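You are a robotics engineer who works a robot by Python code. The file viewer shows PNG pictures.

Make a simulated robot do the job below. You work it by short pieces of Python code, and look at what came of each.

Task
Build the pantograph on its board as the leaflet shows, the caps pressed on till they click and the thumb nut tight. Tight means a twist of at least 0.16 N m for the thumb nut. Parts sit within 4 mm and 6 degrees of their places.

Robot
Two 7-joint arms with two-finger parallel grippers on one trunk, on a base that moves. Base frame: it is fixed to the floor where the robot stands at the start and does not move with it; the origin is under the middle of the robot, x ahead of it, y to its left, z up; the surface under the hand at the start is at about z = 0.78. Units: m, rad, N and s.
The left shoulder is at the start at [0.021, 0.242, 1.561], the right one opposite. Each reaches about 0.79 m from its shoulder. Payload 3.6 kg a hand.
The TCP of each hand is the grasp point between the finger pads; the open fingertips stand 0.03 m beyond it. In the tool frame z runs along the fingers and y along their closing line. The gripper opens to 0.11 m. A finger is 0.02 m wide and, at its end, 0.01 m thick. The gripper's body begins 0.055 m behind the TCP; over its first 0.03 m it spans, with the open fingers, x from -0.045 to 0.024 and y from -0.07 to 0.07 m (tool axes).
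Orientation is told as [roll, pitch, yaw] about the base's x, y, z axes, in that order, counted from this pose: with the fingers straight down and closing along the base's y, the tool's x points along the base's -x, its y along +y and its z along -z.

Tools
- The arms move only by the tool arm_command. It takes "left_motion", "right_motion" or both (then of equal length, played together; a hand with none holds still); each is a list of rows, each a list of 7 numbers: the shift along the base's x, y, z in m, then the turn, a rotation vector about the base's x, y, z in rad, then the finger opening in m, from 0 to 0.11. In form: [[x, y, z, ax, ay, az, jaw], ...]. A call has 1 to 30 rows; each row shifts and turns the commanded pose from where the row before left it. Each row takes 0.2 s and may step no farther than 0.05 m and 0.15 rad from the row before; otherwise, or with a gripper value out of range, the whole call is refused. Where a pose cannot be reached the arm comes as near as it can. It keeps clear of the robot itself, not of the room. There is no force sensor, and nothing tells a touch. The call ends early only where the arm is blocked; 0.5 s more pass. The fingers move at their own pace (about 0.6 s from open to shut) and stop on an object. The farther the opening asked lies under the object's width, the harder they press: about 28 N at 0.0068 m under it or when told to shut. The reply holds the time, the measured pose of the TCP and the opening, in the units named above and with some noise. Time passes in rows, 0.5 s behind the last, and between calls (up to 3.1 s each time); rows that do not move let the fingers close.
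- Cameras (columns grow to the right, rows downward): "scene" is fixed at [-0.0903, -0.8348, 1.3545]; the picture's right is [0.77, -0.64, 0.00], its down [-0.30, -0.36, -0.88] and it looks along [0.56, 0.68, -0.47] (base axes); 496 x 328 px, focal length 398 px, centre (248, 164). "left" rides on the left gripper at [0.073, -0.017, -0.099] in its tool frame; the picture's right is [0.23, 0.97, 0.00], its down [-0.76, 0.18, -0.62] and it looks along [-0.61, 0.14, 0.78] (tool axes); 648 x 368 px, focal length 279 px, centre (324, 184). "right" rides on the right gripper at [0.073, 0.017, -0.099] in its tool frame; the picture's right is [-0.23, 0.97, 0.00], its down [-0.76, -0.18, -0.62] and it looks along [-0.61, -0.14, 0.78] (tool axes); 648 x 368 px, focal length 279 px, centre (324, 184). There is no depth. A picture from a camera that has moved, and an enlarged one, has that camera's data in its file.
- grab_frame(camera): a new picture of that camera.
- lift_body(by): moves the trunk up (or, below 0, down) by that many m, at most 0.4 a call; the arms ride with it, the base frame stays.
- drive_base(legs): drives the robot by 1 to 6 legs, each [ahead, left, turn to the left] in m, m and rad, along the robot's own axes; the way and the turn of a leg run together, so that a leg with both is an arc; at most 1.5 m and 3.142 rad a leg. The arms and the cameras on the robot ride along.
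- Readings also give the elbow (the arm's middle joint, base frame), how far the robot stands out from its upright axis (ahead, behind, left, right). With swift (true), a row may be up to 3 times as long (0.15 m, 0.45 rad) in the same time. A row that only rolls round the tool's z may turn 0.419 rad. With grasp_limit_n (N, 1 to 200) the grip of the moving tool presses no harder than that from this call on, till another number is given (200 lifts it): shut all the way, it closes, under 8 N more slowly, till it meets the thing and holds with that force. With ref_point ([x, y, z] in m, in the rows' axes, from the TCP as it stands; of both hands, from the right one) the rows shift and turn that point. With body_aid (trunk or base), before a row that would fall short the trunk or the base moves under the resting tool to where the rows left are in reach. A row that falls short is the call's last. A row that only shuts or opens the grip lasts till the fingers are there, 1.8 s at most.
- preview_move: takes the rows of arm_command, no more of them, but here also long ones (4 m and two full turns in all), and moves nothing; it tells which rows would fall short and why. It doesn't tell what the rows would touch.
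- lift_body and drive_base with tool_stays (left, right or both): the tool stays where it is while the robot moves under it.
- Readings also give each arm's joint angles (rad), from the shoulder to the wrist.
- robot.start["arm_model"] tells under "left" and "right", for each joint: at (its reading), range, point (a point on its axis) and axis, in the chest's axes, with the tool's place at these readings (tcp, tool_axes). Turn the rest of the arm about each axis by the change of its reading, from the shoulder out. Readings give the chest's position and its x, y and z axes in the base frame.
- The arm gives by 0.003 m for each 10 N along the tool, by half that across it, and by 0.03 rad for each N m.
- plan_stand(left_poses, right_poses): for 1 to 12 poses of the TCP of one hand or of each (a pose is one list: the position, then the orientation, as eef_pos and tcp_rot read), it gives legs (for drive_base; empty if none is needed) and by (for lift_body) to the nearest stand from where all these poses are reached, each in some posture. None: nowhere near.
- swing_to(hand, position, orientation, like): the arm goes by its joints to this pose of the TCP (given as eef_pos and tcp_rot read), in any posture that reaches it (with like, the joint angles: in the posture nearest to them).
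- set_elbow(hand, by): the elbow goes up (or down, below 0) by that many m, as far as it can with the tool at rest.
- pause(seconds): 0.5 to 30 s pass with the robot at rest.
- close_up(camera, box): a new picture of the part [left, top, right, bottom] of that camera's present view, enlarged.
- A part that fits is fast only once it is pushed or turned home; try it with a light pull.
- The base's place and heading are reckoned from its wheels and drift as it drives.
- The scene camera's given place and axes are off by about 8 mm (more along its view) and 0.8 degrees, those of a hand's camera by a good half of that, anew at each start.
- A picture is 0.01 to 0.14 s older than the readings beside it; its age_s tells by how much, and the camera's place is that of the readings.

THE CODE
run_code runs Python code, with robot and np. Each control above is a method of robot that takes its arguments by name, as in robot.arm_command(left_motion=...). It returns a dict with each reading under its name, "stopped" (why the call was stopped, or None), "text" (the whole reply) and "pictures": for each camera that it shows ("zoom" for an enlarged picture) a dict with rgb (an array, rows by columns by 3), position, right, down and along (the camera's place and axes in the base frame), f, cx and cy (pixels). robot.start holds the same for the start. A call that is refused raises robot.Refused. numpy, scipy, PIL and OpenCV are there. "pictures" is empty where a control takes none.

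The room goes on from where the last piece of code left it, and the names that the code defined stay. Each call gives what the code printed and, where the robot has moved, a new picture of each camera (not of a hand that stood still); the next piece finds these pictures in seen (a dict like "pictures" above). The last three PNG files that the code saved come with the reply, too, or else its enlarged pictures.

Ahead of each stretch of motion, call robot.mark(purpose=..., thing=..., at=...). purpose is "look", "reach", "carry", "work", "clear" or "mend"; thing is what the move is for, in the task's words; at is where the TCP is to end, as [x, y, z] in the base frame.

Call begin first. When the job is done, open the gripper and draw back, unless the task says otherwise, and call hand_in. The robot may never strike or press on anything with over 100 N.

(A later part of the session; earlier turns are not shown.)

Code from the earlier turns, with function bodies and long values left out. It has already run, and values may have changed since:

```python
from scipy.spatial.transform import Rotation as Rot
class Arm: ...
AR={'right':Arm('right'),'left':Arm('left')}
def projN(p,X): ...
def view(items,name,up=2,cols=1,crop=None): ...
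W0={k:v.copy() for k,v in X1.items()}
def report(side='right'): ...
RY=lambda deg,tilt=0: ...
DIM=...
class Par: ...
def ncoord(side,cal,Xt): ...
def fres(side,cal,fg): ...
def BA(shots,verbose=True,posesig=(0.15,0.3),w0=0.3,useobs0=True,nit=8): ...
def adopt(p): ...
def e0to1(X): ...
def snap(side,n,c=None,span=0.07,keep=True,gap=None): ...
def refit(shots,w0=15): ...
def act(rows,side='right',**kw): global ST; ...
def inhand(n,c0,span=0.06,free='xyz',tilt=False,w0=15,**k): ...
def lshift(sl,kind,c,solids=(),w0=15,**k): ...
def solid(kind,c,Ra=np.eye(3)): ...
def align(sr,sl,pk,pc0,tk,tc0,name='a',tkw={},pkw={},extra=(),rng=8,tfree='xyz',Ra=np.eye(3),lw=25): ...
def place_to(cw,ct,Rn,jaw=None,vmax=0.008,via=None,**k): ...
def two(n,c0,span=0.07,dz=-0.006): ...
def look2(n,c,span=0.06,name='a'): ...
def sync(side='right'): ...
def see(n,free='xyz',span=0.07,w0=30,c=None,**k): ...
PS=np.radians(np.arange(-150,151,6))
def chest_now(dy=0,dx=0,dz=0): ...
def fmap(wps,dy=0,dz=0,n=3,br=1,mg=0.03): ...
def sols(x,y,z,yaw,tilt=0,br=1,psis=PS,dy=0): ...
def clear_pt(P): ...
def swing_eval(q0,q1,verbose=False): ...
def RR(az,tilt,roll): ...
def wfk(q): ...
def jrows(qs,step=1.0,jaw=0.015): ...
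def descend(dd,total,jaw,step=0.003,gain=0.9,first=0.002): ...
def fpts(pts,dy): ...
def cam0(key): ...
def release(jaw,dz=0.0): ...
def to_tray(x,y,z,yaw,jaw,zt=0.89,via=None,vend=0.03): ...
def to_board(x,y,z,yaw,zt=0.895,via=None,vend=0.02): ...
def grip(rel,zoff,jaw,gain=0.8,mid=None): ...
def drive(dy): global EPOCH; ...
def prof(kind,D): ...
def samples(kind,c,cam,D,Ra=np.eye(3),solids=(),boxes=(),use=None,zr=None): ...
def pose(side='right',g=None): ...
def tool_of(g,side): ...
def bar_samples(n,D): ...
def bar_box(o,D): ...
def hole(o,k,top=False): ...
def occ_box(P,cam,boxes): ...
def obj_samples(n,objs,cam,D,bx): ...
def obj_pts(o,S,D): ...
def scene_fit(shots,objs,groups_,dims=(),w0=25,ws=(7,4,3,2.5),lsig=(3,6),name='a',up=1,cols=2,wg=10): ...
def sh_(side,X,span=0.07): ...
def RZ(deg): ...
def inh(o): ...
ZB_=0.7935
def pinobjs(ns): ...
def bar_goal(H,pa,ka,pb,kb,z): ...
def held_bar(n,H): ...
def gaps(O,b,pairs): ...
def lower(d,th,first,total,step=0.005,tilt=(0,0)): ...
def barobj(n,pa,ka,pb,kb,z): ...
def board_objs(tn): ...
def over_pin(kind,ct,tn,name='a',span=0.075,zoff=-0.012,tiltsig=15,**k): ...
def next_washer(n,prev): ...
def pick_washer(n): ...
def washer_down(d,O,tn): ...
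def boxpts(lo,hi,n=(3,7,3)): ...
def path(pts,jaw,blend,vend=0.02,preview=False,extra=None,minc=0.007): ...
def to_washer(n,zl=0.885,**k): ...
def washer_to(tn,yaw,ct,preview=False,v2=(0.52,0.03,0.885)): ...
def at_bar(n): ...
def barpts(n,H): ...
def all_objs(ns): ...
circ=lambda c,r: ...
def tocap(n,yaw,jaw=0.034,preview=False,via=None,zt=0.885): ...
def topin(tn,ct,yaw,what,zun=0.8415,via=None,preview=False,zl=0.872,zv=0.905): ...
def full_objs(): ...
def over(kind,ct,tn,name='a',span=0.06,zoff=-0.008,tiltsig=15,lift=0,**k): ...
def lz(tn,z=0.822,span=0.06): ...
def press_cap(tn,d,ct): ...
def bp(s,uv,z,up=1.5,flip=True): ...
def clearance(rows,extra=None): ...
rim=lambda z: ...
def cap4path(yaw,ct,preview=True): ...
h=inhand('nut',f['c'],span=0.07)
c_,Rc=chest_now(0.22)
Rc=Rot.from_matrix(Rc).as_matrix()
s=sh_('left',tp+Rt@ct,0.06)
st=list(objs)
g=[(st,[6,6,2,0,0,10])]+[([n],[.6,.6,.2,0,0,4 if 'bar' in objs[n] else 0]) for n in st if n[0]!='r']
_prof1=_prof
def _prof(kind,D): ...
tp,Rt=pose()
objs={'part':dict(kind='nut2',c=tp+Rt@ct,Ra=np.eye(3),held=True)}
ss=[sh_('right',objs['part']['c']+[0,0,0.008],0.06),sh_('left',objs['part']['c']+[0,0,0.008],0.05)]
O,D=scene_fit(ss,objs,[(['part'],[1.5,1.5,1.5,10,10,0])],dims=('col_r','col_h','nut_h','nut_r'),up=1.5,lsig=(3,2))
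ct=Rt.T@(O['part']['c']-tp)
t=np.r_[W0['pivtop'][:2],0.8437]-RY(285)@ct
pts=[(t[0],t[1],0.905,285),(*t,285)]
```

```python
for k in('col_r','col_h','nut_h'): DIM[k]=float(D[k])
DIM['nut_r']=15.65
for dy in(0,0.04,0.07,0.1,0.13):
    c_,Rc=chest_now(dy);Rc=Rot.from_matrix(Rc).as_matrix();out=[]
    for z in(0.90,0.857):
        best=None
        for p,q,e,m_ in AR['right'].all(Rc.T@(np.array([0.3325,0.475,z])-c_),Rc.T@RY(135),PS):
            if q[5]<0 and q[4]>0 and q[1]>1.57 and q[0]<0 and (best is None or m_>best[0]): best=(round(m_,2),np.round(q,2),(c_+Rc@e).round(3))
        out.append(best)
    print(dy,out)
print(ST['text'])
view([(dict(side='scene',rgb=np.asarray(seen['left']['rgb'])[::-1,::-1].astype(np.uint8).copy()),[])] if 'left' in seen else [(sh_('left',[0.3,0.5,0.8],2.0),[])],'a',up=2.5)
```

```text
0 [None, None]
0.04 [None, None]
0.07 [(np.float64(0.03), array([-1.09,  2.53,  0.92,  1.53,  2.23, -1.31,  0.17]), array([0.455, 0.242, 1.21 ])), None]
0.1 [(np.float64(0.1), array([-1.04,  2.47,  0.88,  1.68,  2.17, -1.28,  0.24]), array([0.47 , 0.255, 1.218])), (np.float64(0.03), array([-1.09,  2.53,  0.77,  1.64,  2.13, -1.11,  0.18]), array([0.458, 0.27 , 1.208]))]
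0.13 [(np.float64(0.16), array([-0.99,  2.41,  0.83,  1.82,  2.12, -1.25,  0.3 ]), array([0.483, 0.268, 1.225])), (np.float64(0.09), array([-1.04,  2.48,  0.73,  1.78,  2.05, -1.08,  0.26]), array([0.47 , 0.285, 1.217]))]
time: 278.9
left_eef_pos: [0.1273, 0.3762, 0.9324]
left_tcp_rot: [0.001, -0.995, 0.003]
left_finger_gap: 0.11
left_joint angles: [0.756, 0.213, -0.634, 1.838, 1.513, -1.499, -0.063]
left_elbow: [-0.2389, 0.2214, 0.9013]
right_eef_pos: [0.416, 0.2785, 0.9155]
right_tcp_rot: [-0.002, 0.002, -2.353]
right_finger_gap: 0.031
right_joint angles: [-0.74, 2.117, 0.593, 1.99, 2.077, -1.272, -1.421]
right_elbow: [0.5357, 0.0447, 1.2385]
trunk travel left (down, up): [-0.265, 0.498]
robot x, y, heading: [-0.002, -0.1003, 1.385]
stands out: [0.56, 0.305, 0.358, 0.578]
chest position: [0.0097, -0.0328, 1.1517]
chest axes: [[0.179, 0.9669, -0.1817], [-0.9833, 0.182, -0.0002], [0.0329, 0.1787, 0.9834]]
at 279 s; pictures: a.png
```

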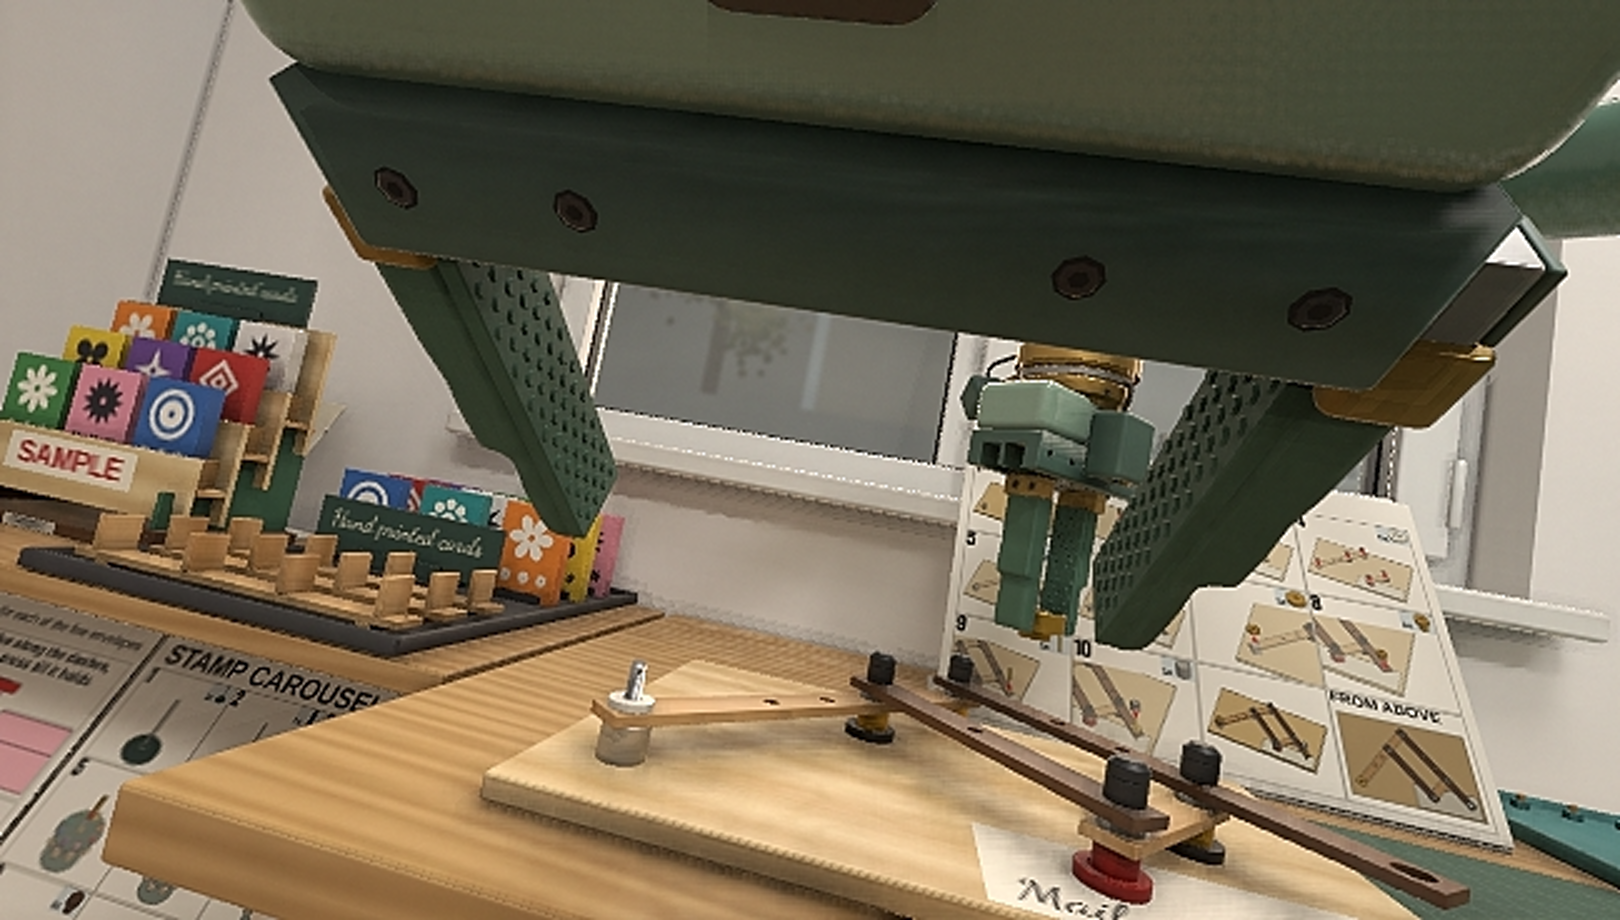

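```python
g=robot.grab_frame(camera='right')['pictures']['right']
def bpg(g,u,v,z):
    dr=np.array(g['along'])+np.array(g['right'])*(u-g['cx'])/g['f']+np.array(g['down'])*(v-g['cy'])/g['f'];t=(z-g['position'][2])/dr[2];return np.array(g['position'])+t*dr
for uv in[(110,188),(60,145),(150,262),(80,258),(0,135)]: print(uv,bpg(g,*uv,0.0))
im=np.asarray(g['rgb']).astype(np.uint8)
cam={k:np.array(g[k]) if k in('position','right','down','along') else g[k] for k in g if k!='rgb'}
G=np.array([[x,y,0] for x in np.arange(-0.6,0.31,0.1) for y in np.arange(0,1.01,0.1)]);G=G[(G-cam['position'])@cam['along']>0.05]
view([(dict(side='scene',rgb=im),[(projN(cam,G),(255,0,0)),(projN(cam,np.array([[0,0.5,0.]])),(0,255,0))])],'a',up=2.5)
for dy in(0.13,0.16,0.19):
    c_,Rc=chest_now(dy);Rc=Rot.from_matrix(Rc).as_matrix()
    print(dy,[(round(np.degrees(p)),round(m_,2)) for p,q,e,m_ in AR['right'].all(Rc.T@(np.array([0.3325,0.475,0.857])-c_),Rc.T@RY(135),PS) if q[5]<0 and q[4]>0 and q[1]>1.57 and q[0]<0 and m_>0])
```

```text
(110, 188) [-0.7587  0.7339  0.    ]
(60, 145) [-0.6145  0.9407  0.    ]
(150, 262) [-1.2597  0.4597  0.    ]
(80, 258) [-1.4404  0.8174  0.    ]
(0, 135) [-0.6909  1.1504  0.    ]
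0.13 [(-132, np.float64(0.03)), (-126, np.float64(0.09)), (-120, np.float64(0.04))]
0.16 [(-138, np.float64(0.0)), (-132, np.float64(0.07)), (-126, np.float64(0.14)), (-120, np.float64(0.08))]
0.19 [(-138, np.float64(0.04)), (-132, np.float64(0.12)), (-126, np.float64(0.19)), (-120, np.float64(0.13)), (-114, np.float64(0.03))]
at 279 s; pictures: a.png
```

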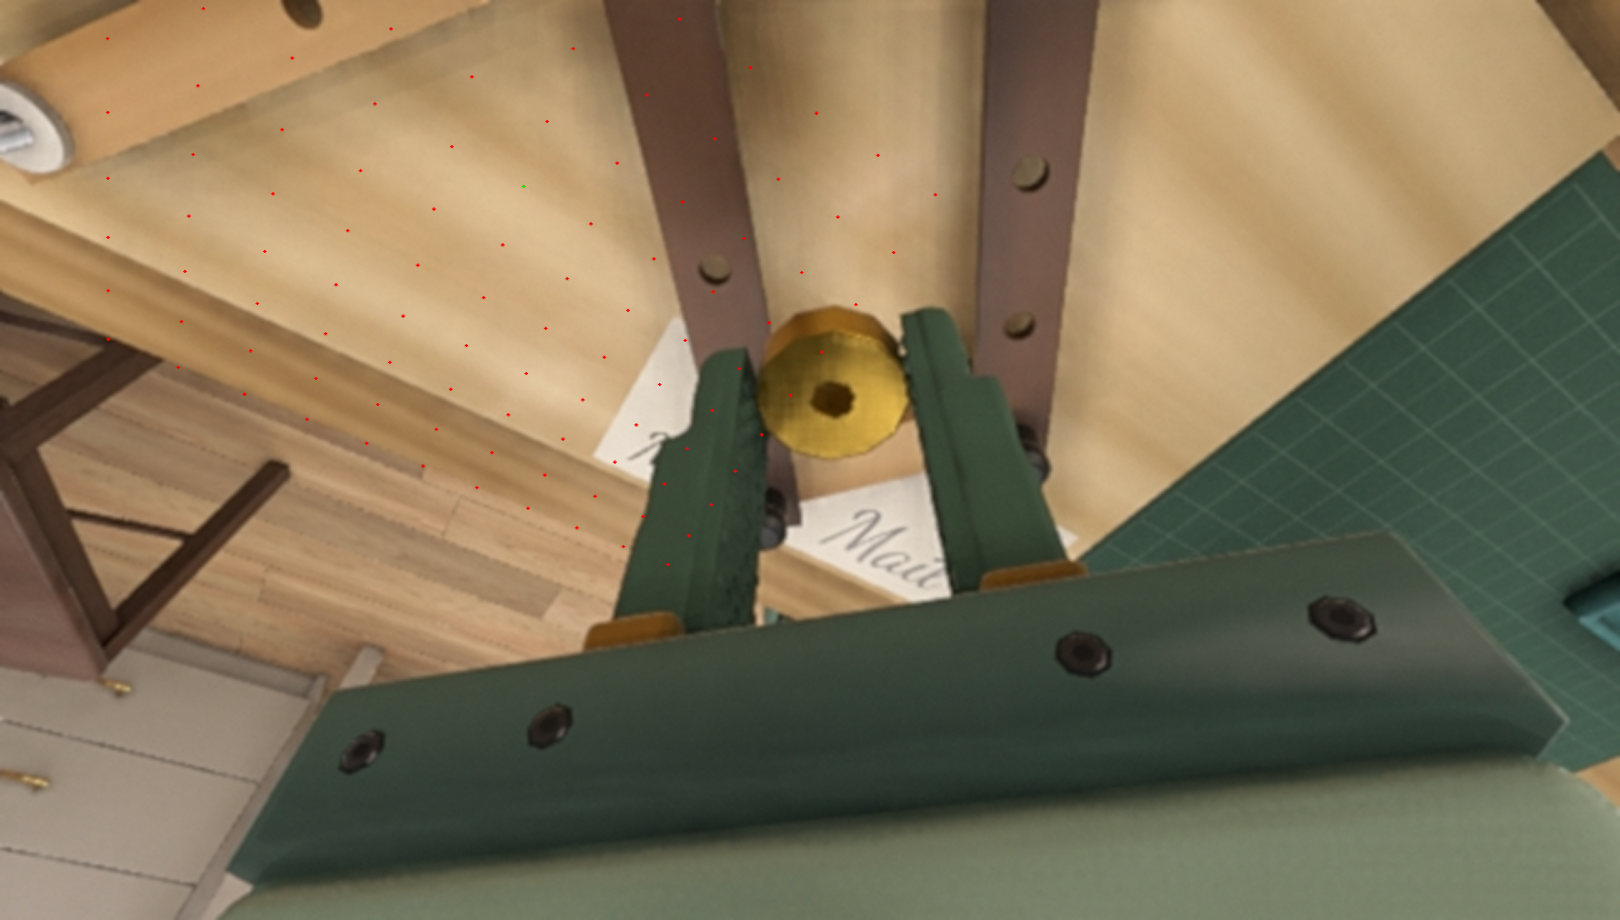

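```python
import io,contextlib
for via in[(0.45,0.35,0.91,250),(0.48,0.3,0.91,245),(0.5,0.25,0.91,240),(0.52,0.2,0.91,235),(0.47,0.15,0.9,235),(0.42,0.35,0.95,250)]:
    pts=[via,(t[0],t[1],0.90,285),(*t,285)]
    with contextlib.redirect_stdout(io.StringIO()): tx=path(pts,0.02,[0.03,0.02],preview=True)
    print(via,tx[:140])
```

```text
(0.45, 0.35, 0.91, 250) right hand would fall short: row 9, 10, 11 (row 9: joint 1, 2 at its end (1 is at the shoulder); short by 0.02 m and 0.07 rad; another postu
(0.48, 0.3, 0.91, 245) right hand would fall short: row 9, 10, 11 (row 9: joint 1, 2 at its end (1 is at the shoulder); short by 0.015 m and 0.035 rad; another pos
(0.5, 0.25, 0.91, 240) right hand would fall short: row 9, 10, 11 (row 9: joint 1, 2 at its end (1 is at the shoulder); short by 0.008 m and 0.017 rad; another pos
(0.52, 0.2, 0.91, 235) right hand would fall short: row 11, 12, 13 (row 11: joint 1, 2 at its end (1 is at the shoulder); short by 0.005 m and 0.017 rad; another p
(0.47, 0.15, 0.9, 235) right hand would fall short: row 12, 13, 14 (row 12: joint 1, 2 at its end (1 is at the shoulder); short by 0.033 m and 0.087 rad; another p
(0.42, 0.35, 0.95, 250) right hand would fall short: row 9, 10, 11 (row 9: joint 1, 2 at its end (1 is at the shoulder); short by 0.019 m and 0.07 rad; another post
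at 279 s; pictures: scene
```

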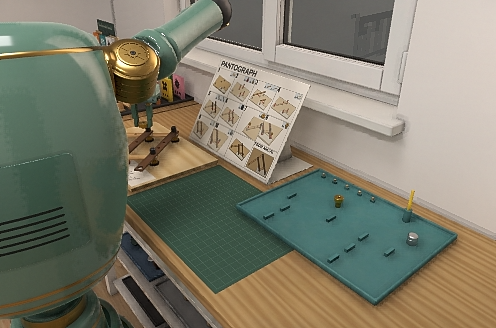

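```python
drive(0.16);report('left')
objs=full_objs();st=list(objs)
ss=[sh_('right',np.r_[W0['pivtop'][:2],0.815],0.09),sh_('right',np.r_[W0['rA'][:2],0.815],0.09),sh_('left',np.r_[W0['rA'][:2],0.82],0.08),sh_('left',np.r_[W0['pivtop'][:2],0.82],0.08)]
g=[(st,[6,6,2,0,0,10])]+[([n],[.6,.6,.2,0,0,4 if 'bar' in objs[n] else 0]) for n in st if n[0]!='r']
O,D=scene_fit(ss,objs,g,w0=45,up=1.2,lsig=(2,3))
for n in('rA','rB','rC','rR','piv'): print(n,O[n]['c'],((O[n]['c']-objs[n]['c'])*1000).round(1))
t=np.r_[O['piv']['c'][:2],0.8437]-RY(285)@ct
pts=[(t[0],t[1],0.9,285),(*t,285)]
print(path(pts,0.02,[0.02],preview=True))
```

```text
t 281.6 stopped None
left [0.1307, 0.5363, 0.9318] [0.002, -0.995, 0.001] 0.11 q [0.756, 0.213, -0.634, 1.838, 1.513, -1.499, -0.063] el [-0.2363, 0.3856, 0.9032]
right [0.4191, 0.4409, 0.9151] [-0.004, 0.004, -2.353] 0.031 q [-0.74, 2.117, 0.593, 1.99, 2.077, -1.272, -1.421] el [0.5384, 0.211, 1.2342]
base [-0.0007, 0.065, 1.388] chest [0.0118, 0.1297, 1.1516]
right at [0.4191 0.4411 0.9146] rpy [  -0.18    0.18 -134.83] err mm [ 1.82  0.71 -0.39] err mrad [4.4 0.  3. ]
left at [0.1308 0.5368 0.9317] rpy [  0.03 -57.     0.13] err mm [-3.26 -6.86 -0.33] err mrad [ 0.3  0.1 -1.3]
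fit {'r:LL': (0.29, 194), 'r:piv': (0.56, 107), 'r:wpivtop': (0.5, 116), 'r:rA': (0.34, 94), 'r:pA': (0.55, 5), 'r:DS': (0.17, 63), 'r:DL': (0.62, 21), 'r:rB': (0.92, 17), 'r:crA': (0.82, 137), 'l:rA': (0.34, 168), 'l:pA': (0.92, 21), 'l:LL': (0.13, 417), 'l:wrA': (0.64, 53), 'l:DS': (0.4, 105), 'l:DL': (0.29, 72), 'l:rB': (0.31, 83), 'l:pB': (1.37, 8), 'l:wrB': (0.4, 50), 'l:crB': (0.7, 124), 'l:crA': (0.55, 125), 'l:piv': (0.28, 149), 'l:wpivtop': (0.42, 122)} left corr [ 1.3  1.2  0.5  1.7 -1.9 -1. ] {}
rA [0.467  0.3608 0.7937] [0.5 1.2 0.2]
rB [0.534  0.3031 0.7937] [0.6 1.3 0.2]
rC [0.3956 0.192  0.7937] [0.8 1.1 0.2]
rR [0.3287 0.2496 0.7937] [0.7 1.  0.2]
piv [0.3324 0.4761 0.7936] [-0.2  1.   0.1]
12 rows, clearance {'leaflet': 0.203, 'sill': 0.271, 'pencil': 0.879, 'left': 0.093, 'wall': np.float64(0.305)}
every row is in reach
at 282 s; pictures: scene, right, left, a.png
```

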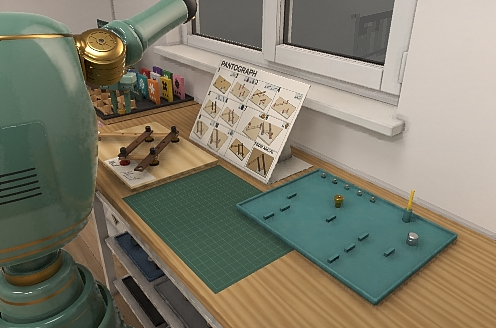

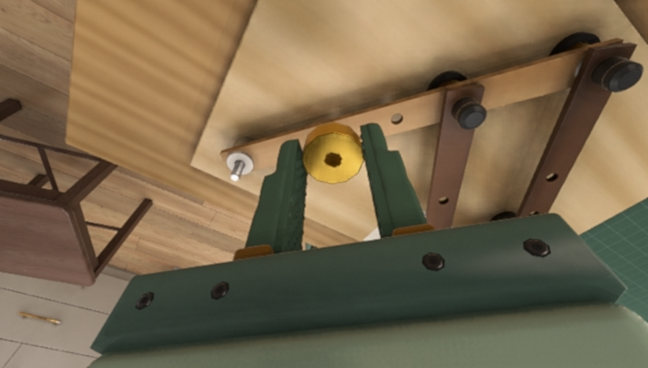

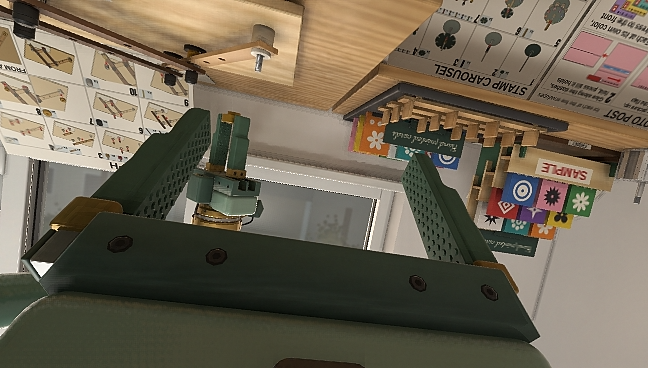

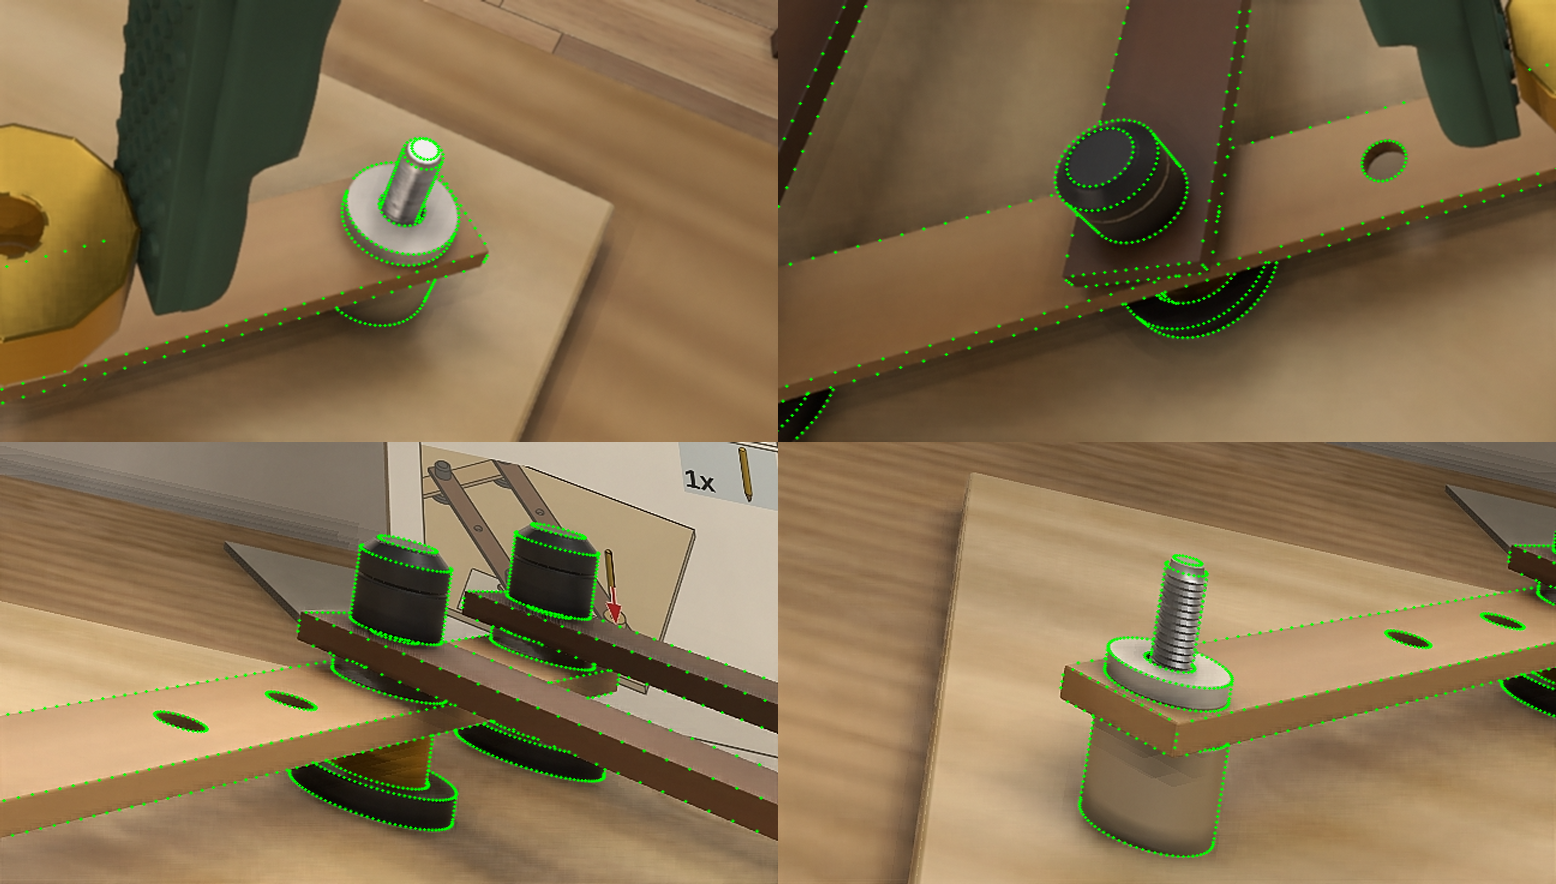

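```python
for n in('rA','rB','rC','rR'): W0[n][:2]=O[n]['c'][:2]
W0['pivtop'][:2]=O['piv']['c'][:2]
path(pts,0.02,[0.02])
d,O,ct=over('nut2',ct,'pivtop',span=0.065,zoff=-0.003,tiltsig=8)
```

```text
12 rows, clearance {'leaflet': 0.203, 'sill': 0.271, 'pencil': 0.879, 'left': 0.093, 'wall': np.float64(0.305)}
t 284.4 rows 12 gap 0.031 q [-1.047, 2.34, 0.836, 1.934, 1.972, -1.215, -2.227] el [0.5001, 0.2875, 1.2113] chest [0.0119, 0.128, 1.1534]
right at [0.3339 0.4777 0.877 ] rpy [ -0.1    0.34 -75.03] err mm [ 1.65  1.11 -1.31] err mrad [ 5.4  3.2 -0.5]
fit {'r:LL': (0.27, 55), 'r:piv': (0.39, 44), 'r:wpivtop': (0.34, 86), 'r:part': (0.76, 147), 'l:rA': (0.44, 8), 'l:LL': (0.18, 164), 'l:piv': (0.68, 66), 'l:wpivtop': (0.81, 122), 'l:part': (0.65, 80)} left corr [-0.2  2.2  0.5  0.5 -0.6  0.9] {}
tip minus part mm [-1.52 -0.24 -3.05] pin at [0.3324 0.4769 0.7929] in hand [-0.76 -0.03 34.87] part axis mrad [-1. -9.]
at 284 s; pictures: scene, right, a.png
```

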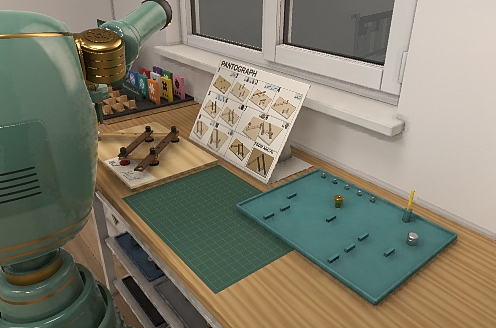

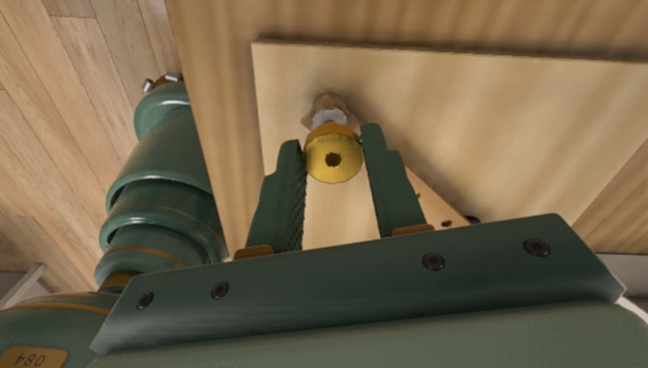

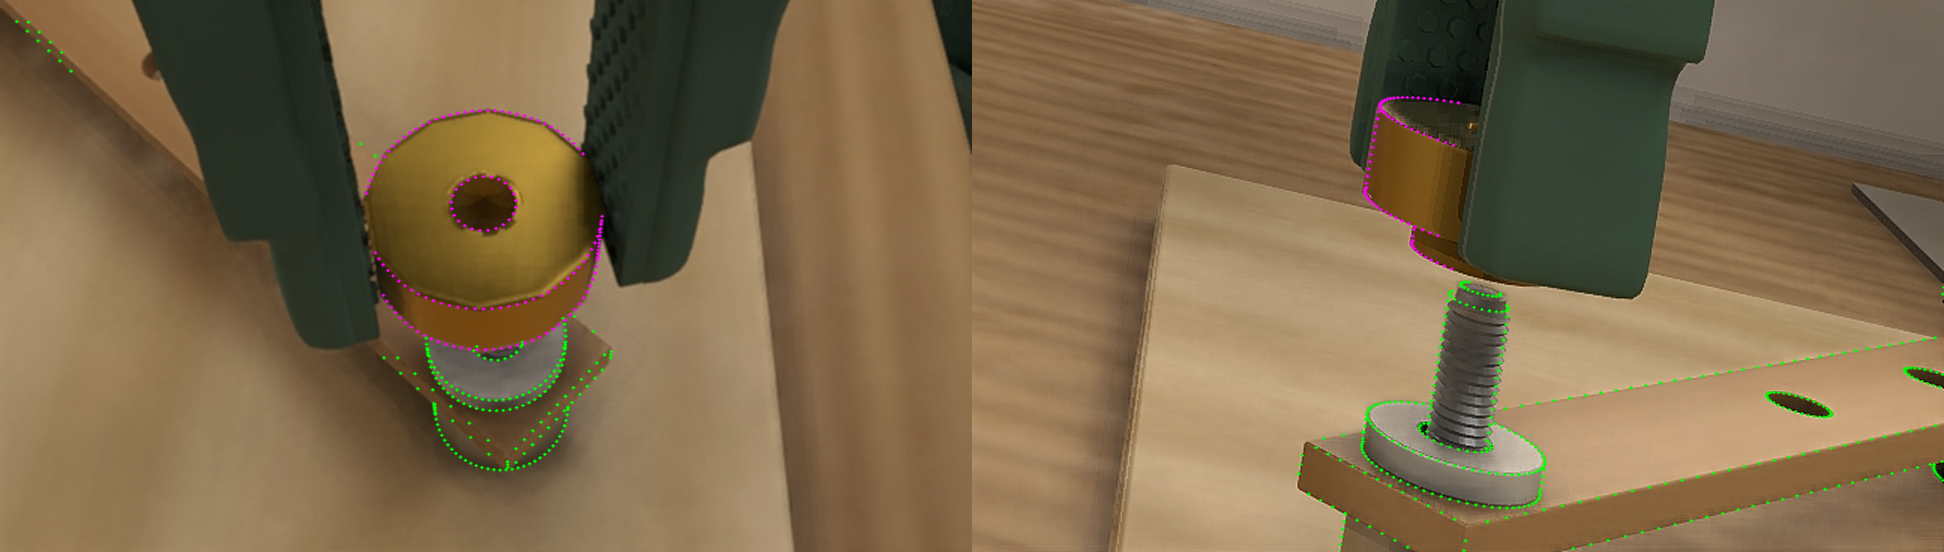

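```python
act([[d[0]*0.8,d[1]*0.8,d[2]+0.0008,0,0,0,0.02]])
d,O,ct=over('nut2',ct,'pivtop',span=0.065,zoff=-0.003,tiltsig=8)
```

```text
t 285.1 gap 0.031 q [-1.052, 2.346, 0.834, 1.932, 1.967, -1.211, -2.222] el [0.499, 0.2888, 1.2098]
right at [0.3321 0.4764 0.8749] rpy [ -0.11   0.29 -74.93] err mm [ 1.04  0.   -1.18] err mrad [4.3 3.1 1.1]
fit {'r:LL': (0.3, 53), 'r:piv': (0.34, 43), 'r:wpivtop': (0.33, 79), 'r:part': (0.78, 144), 'l:rA': (0.26, 10), 'l:LL': (0.18, 181), 'l:DS': (0.07, 3), 'l:piv': (0.65, 57), 'l:wpivtop': (0.68, 121), 'l:part': (0.56, 79)} left corr [ 0.1  0.8 -0.1  1.  -0.5  1.2] {}
tip minus part mm [-0.2 -0.8 -1.4] pin at [0.3319 0.4752 0.7927] in hand [-0.53  0.04 34.59] part axis mrad [-1. -9.]
at 285 s; pictures: scene, a.png
```

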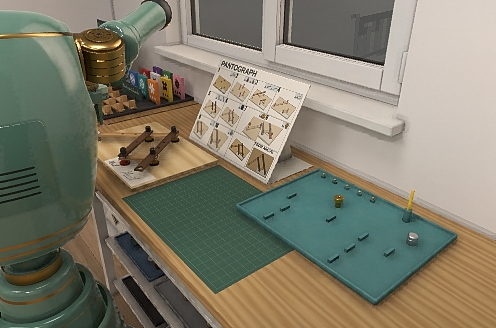

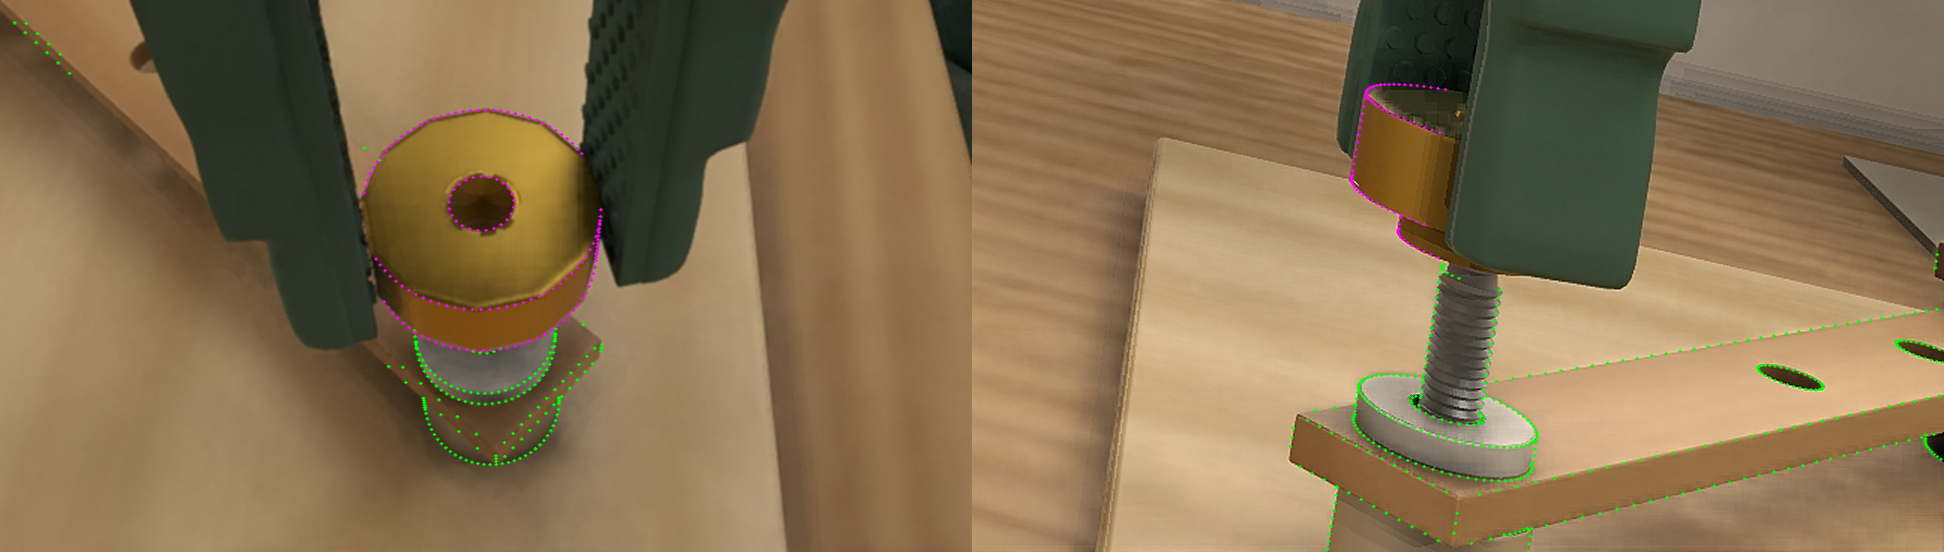

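```python
act([[d[0]*0.7,d[1]*0.7,-0.0015,0,0,0,0.02],[0,0,-0.0025,0,0,0,0.02],[0,0,-0.0024,0,0,0,0.02]])
d,O,ct=over('nut2',ct,'pivtop',span=0.065,zoff=0.0,tiltsig=8)
```

```text
t 286.3 gap 0.031 q [-1.065, 2.346, 0.833, 1.929, 1.953, -1.197, -2.227] el [0.4994, 0.2887, 1.209]
right at [0.3321 0.4759 0.8694] rpy [ -0.2    0.35 -74.87] err mm [ 1.22  0.05 -0.28] err mrad [5.1 4.9 2.3]
fit {'r:LL': (0.36, 49), 'r:piv': (0.41, 42), 'r:wpivtop': (0.35, 69), 'r:part': (0.73, 149), 'l:rA': (0.25, 11), 'l:LL': (0.19, 178), 'l:DS': (0.04, 3), 'l:piv': (0.53, 46), 'l:wpivtop': (0.64, 121), 'l:part': (0.62, 79)} left corr [-0.2  1.   0.1  0.6 -0.8  1. ] {}
tip minus part mm [-0.57 -0.01  4.26] pin at [0.3315 0.4755 0.7929] in hand [-0.55  0.02 34.55] part axis mrad [-0. -9.]
at 286 s; pictures: scene, right, a.png
```

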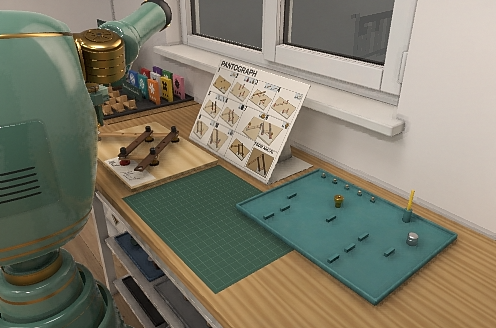

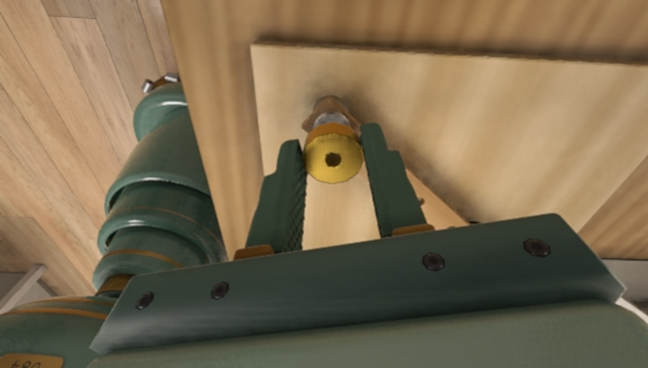

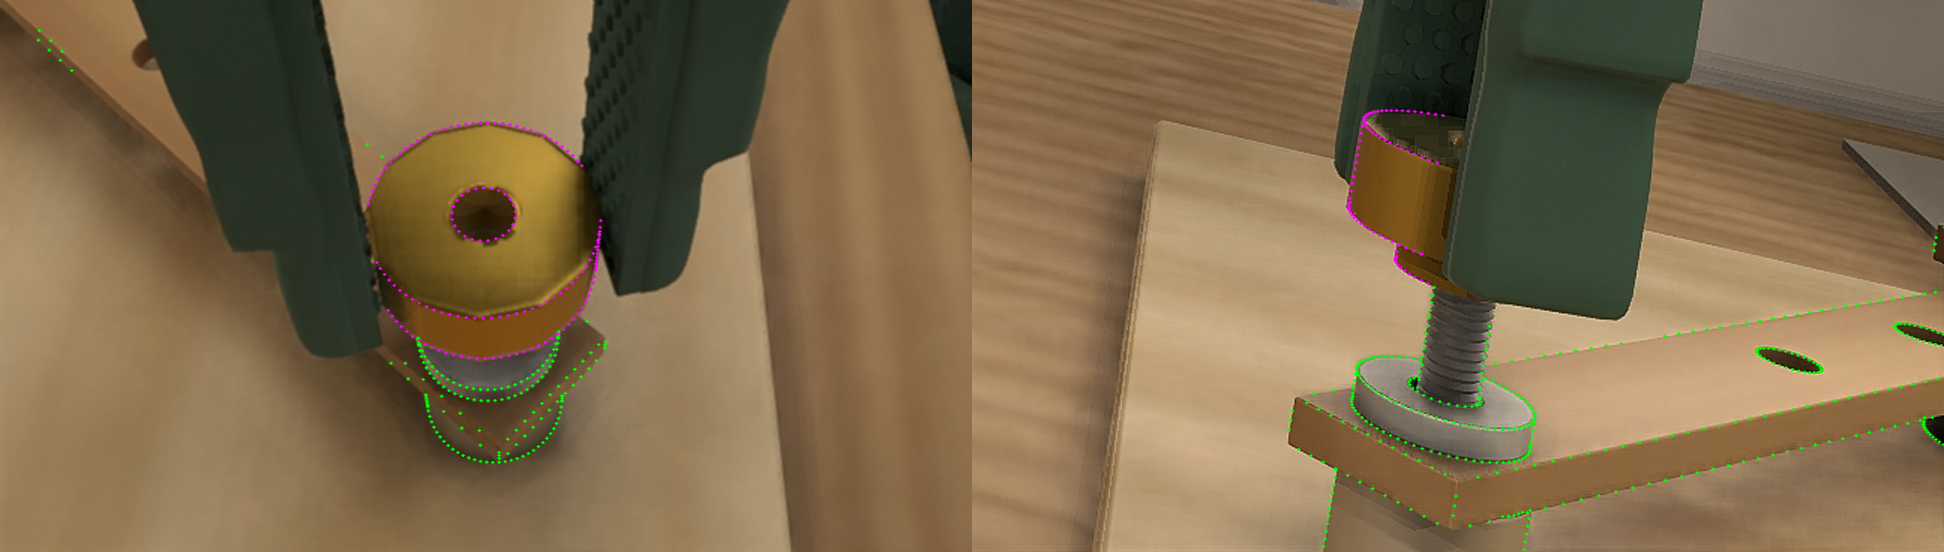

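```python
for i in range(3):
    z_before=d[2]
    act([[d[0]*0.5,d[1]*0.5,-0.002,0,0,0,0.02],[0,0,-0.002,0,0,0,0.02]])
    d,O,ct=over('nut2',ct,'pivtop',span=0.065,zoff=0.0,tiltsig=8)
    if d[2]-z_before<0.0028: break
```

```text
t 287.1 gap 0.031 q [-1.075, 2.353, 0.829, 1.923, 1.941, -1.189, -2.222] el [0.4967, 0.2906, 1.204]
right at [0.3317 0.4765 0.8652] rpy [ -0.07   0.32 -74.93] err mm [ 1.11  0.69 -0.46] err mrad [5.  2.7 1.2]
fit {'r:LL': (0.31, 47), 'r:piv': (0.52, 55), 'r:wpivtop': (0.26, 50), 'r:part': (0.61, 148), 'l:rA': (0.14, 5), 'l:LL': (0.19, 164), 'l:piv': (0.41, 40), 'l:wpivtop': (0.83, 122), 'l:part': (0.7, 79)} left corr [-0.1  1.4  0.3  0.4 -0.7  0.8] {}
tip minus part mm [-0.   -0.36  8.78] pin at [0.3317 0.4759 0.7932] in hand [-0.49  0.02 34.56] part axis mrad [ 1. -9.]
t 288.0 gap 0.031 q [-1.086, 2.356, 0.829, 1.916, 1.939, -1.182, -2.227] el [0.4965, 0.2934, 1.2042]
right at [0.3311 0.475  0.8606] rpy [ -0.28   0.12 -74.98] err mm [ 0.49 -0.65 -1.09] err mrad [0.7 5.2 0.4]
fit {'r:LL': (0.18, 45), 'r:piv': (0.5, 74), 'r:wpivtop': (0.41, 38), 'r:part': (0.72, 149), 'l:rA': (0.25, 9), 'l:LL': (0.18, 167), 'l:DS': (0.24, 1), 'l:piv': (0.27, 50), 'l:wpivtop': (0.48, 108), 'l:part': (0.43, 79)} left corr [-0.1  0.2  0.1  0.1 -1.1  0.6] {}
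tip minus part mm [ 0.03  0.06 13.08] pin at [0.3311 0.4748 0.7931] in hand [-0.33  0.07 34.39] part axis mrad [ 1. -9.]
t 288.6 gap 0.031 q [-1.087, 2.36, 0.827, 1.915, 1.936, -1.18, -2.227] el [0.495, 0.2944, 1.2056]
right at [0.331  0.4749 0.8606] rpy [ -0.1    0.19 -75.03] err mm [ 0.37 -0.77  2.92] err mrad [ 2.8  2.5 -0.6]
fit {'r:LL': (0.21, 46), 'r:piv': (0.47, 74), 'r:wpivtop': (0.47, 39), 'r:part': (0.71, 149), 'l:rA': (0.23, 7), 'l:LL': (0.17, 164), 'l:piv': (0.41, 47), 'l:wpivtop': (0.46, 107), 'l:part': (0.47, 78)} left corr [-0.5 -0.1  0.2  0.3 -1.   0.2] {}
tip minus part mm [ 0.11  0.06 13.05] pin at [0.3311 0.4748 0.7931] in hand [-0.3   0.06 34.34] part axis mrad [ 1. -9.]
at 289 s; pictures: scene, right, a.png
```

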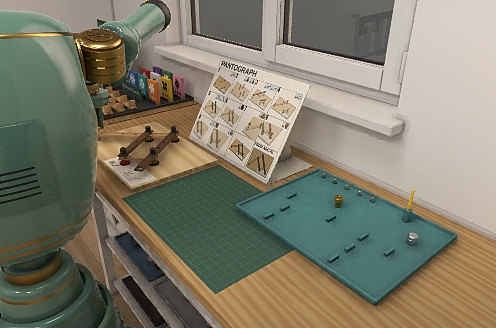

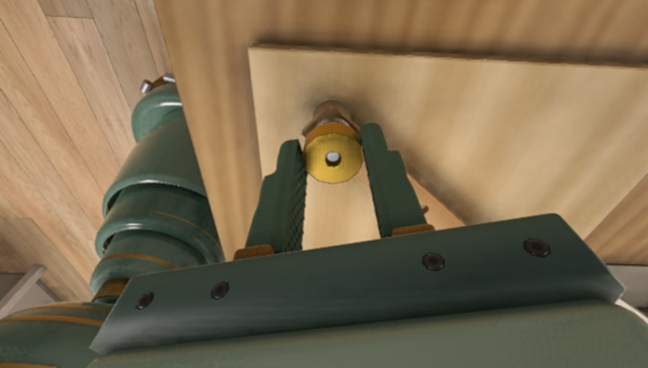

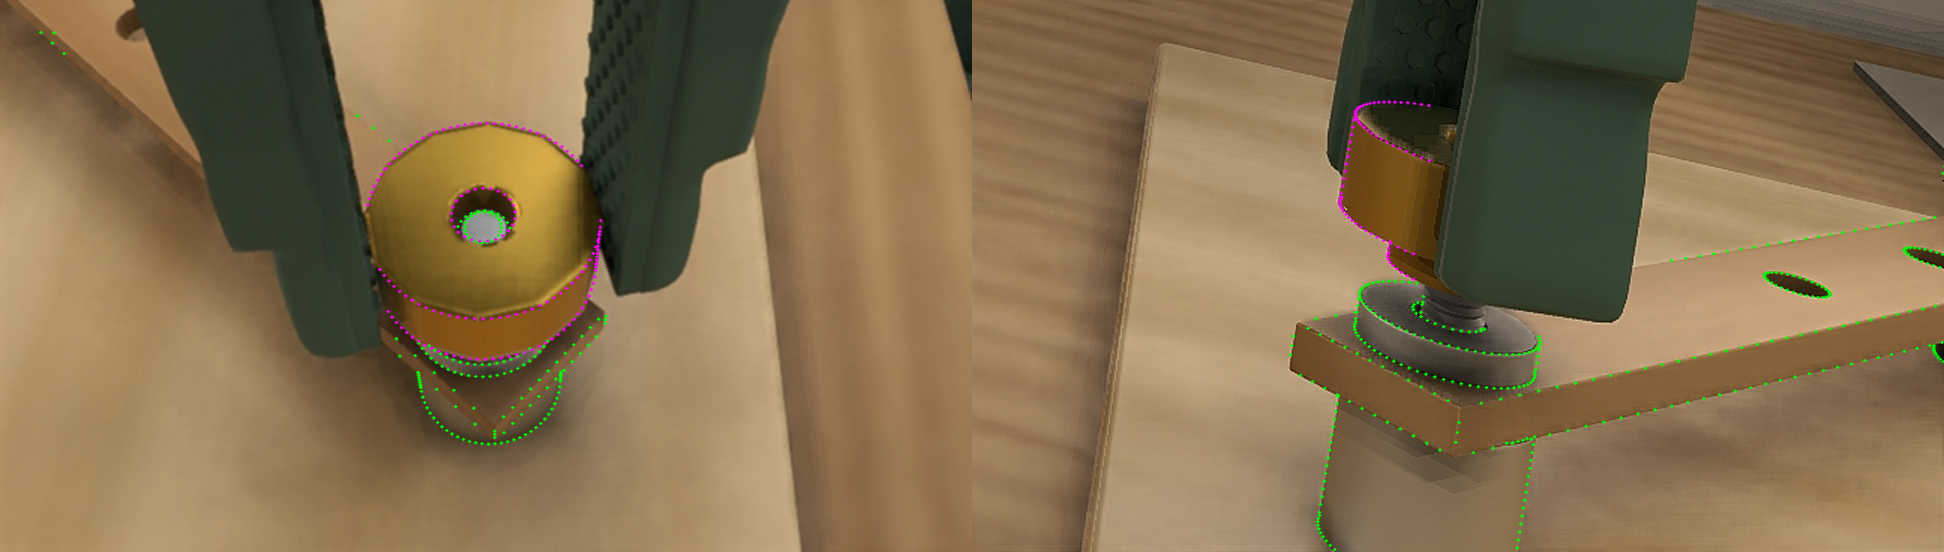

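```python
def roll(deg,jaw,step=0.38,ramp=True):
    a=np.radians(deg);n=int(np.ceil(abs(a)/step+1));w=np.ones(n)
    if n>2: w[0]=w[-1]=0.5
    return [[0,0,0,0,0,float(a*k/w.sum()),jaw] for k in w]
rows=roll(-292,0.02);print(len(rows),rows[1],clearance(rows));pv=robot.preview_move(right_motion=rows)['text'];print(pv)
if 'every row' in pv:
    robot.mark(purpose='work',thing='thumb nut',at=[0.331,0.475,0.856])
    act(rows,grasp_limit_n=15)
    d,O,ct=over('nut2',ct,'pivtop',span=0.065,zoff=0.0,tiltsig=8)
```

```text
15 [0, 0, 0, 0, 0, -0.3640258154159602, 0.02] {'leaflet': 0.232, 'sill': 0.347, 'pencil': 0.896, 'left': 0.048, 'wall': np.float64(0.381)}
every row is in reach
t 292.0 gap 0.0314 q [-0.902, 2.524, 0.539, 1.918, 2.033, -0.904, 2.738] el [0.4631, 0.3151, 1.2474]
right at [0.3311 0.4758 0.858 ] rpy [-0.18  0.43 -7.08] err mm [0.5  0.1  0.37] err mrad [-2.1  7.9 -1.3]
fit {'r:LL': (0.16, 37), 'r:piv': (0.41, 79), 'r:wpivtop': (0.19, 22), 'r:part': (0.59, 145), 'l:rA': (0.16, 14), 'l:LL': (0.17, 173), 'l:DS': (0.18, 4), 'l:piv': (0.42, 62), 'l:wpivtop': (0.67, 115), 'l:part': (0.44, 178)} left corr [ 1.1 -1.5 -1.1 -0.6 -2.   0.4] {}
tip minus part mm [-0.28  0.12 14.05] pin at [0.3316 0.4757 0.7919] in hand [-1.01 -0.02 34.03] part axis mrad [11. -2.]
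at 292 s; pictures: scene, right, a.png
```

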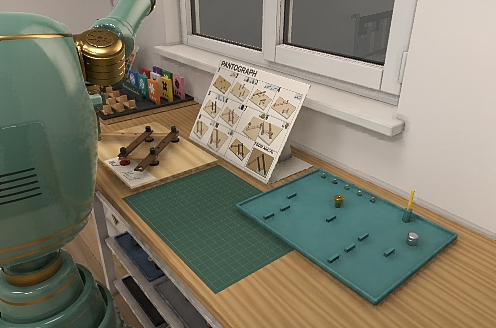

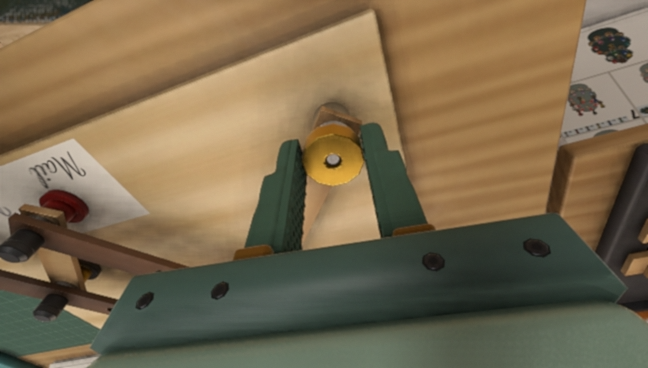

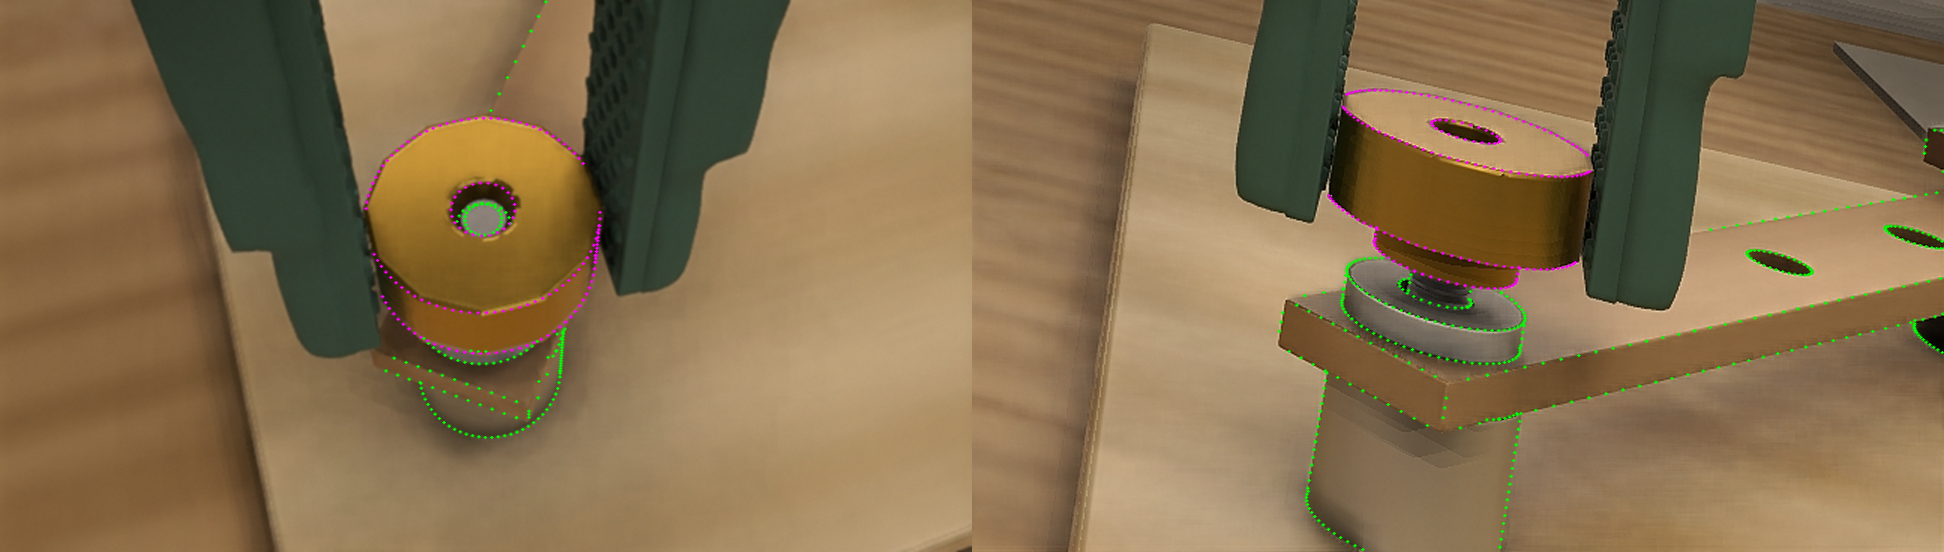

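```python
def unwind():
    for deg in(330,300):
        rows=[[0,0,0,0,0,0,0.041]]+roll(deg,0.041,step=0.41);pv=robot.preview_move(right_motion=rows)['text']
        if 'every row' in pv: break
        print(deg,pv)
    else: raise Exception('no')
    act(rows);return deg
def nut_static(name='a'):
    tp,Rt=pose();objs=full_objs();objs={k:objs[k] for k in('piv','wpivtop','LL')};st=list(objs)
    objs['part']=dict(kind='nut2',c=np.r_[W0['pivtop'][:2],ZB_+0.0462-NUTD[0]],Ra=np.eye(3));al=list(objs)
    ss=[sh_('right',objs['part']['c'],0.08),sh_('left',objs['part']['c'],0.065)]
    g=[(al,[2,2,2,0,0,3])]+[([n],[.6,.6,.2,0,0,4 if 'bar' in objs[n] else 0]) for n in st if n!='piv']+[(['part'],[.3,.3,1.5,6,6,0])]
    O,D=scene_fit(ss,objs,g,name=name,up=1.5,cols=2,lsig=(3,2))
    NUTD[0]=O['piv']['c'][2]+0.0462-O['part']['c'][2];rel=O['part']['c']-tp
    print('depth mm',round(NUTD[0]*1000,2),'gap to washer',round((O['part']['c'][2]-O['wpivtop']['c'][2])*1000-DIM['w_h'],2),'nut rel tcp',(rel*1000).round(2),'axis',(O['part']['Ra'][:2,2]*1000).round(0));return rel,O
NUTD=[0.01405]
deg=unwind();print(deg);rel,O=nut_static()
```

```text
t 296.0 gap 0.0413 q [-1.119, 2.339, 0.873, 1.911, 1.932, -1.218, -2.889] el [0.5008, 0.2924, 1.1919]
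right at [0.332  0.4772 0.8568] rpy [ -0.34   0.2  -36.54] err mm [ 1.42  1.56 -0.86] err mrad [-2.7  6.3  8.1]
330
fit {'r:piv': (0.62, 51), 'r:wpivtop': (0.3, 29), 'r:LL': (0.37, 67), 'r:part': (0.6, 180), 'l:piv': (0.47, 53), 'l:wpivtop': (0.7, 115), 'l:LL': (0.14, 161), 'l:part': (0.5, 178)} left corr [ 0.6 -1.2 -0.6 -0.7 -1.8  0.7] {}
depth mm 14.0 gap to washer 4.44 nut rel tcp [ -0.76  -1.15 -32.03] axis [ 6. -3.]
at 296 s; pictures: scene, right, a.png
```

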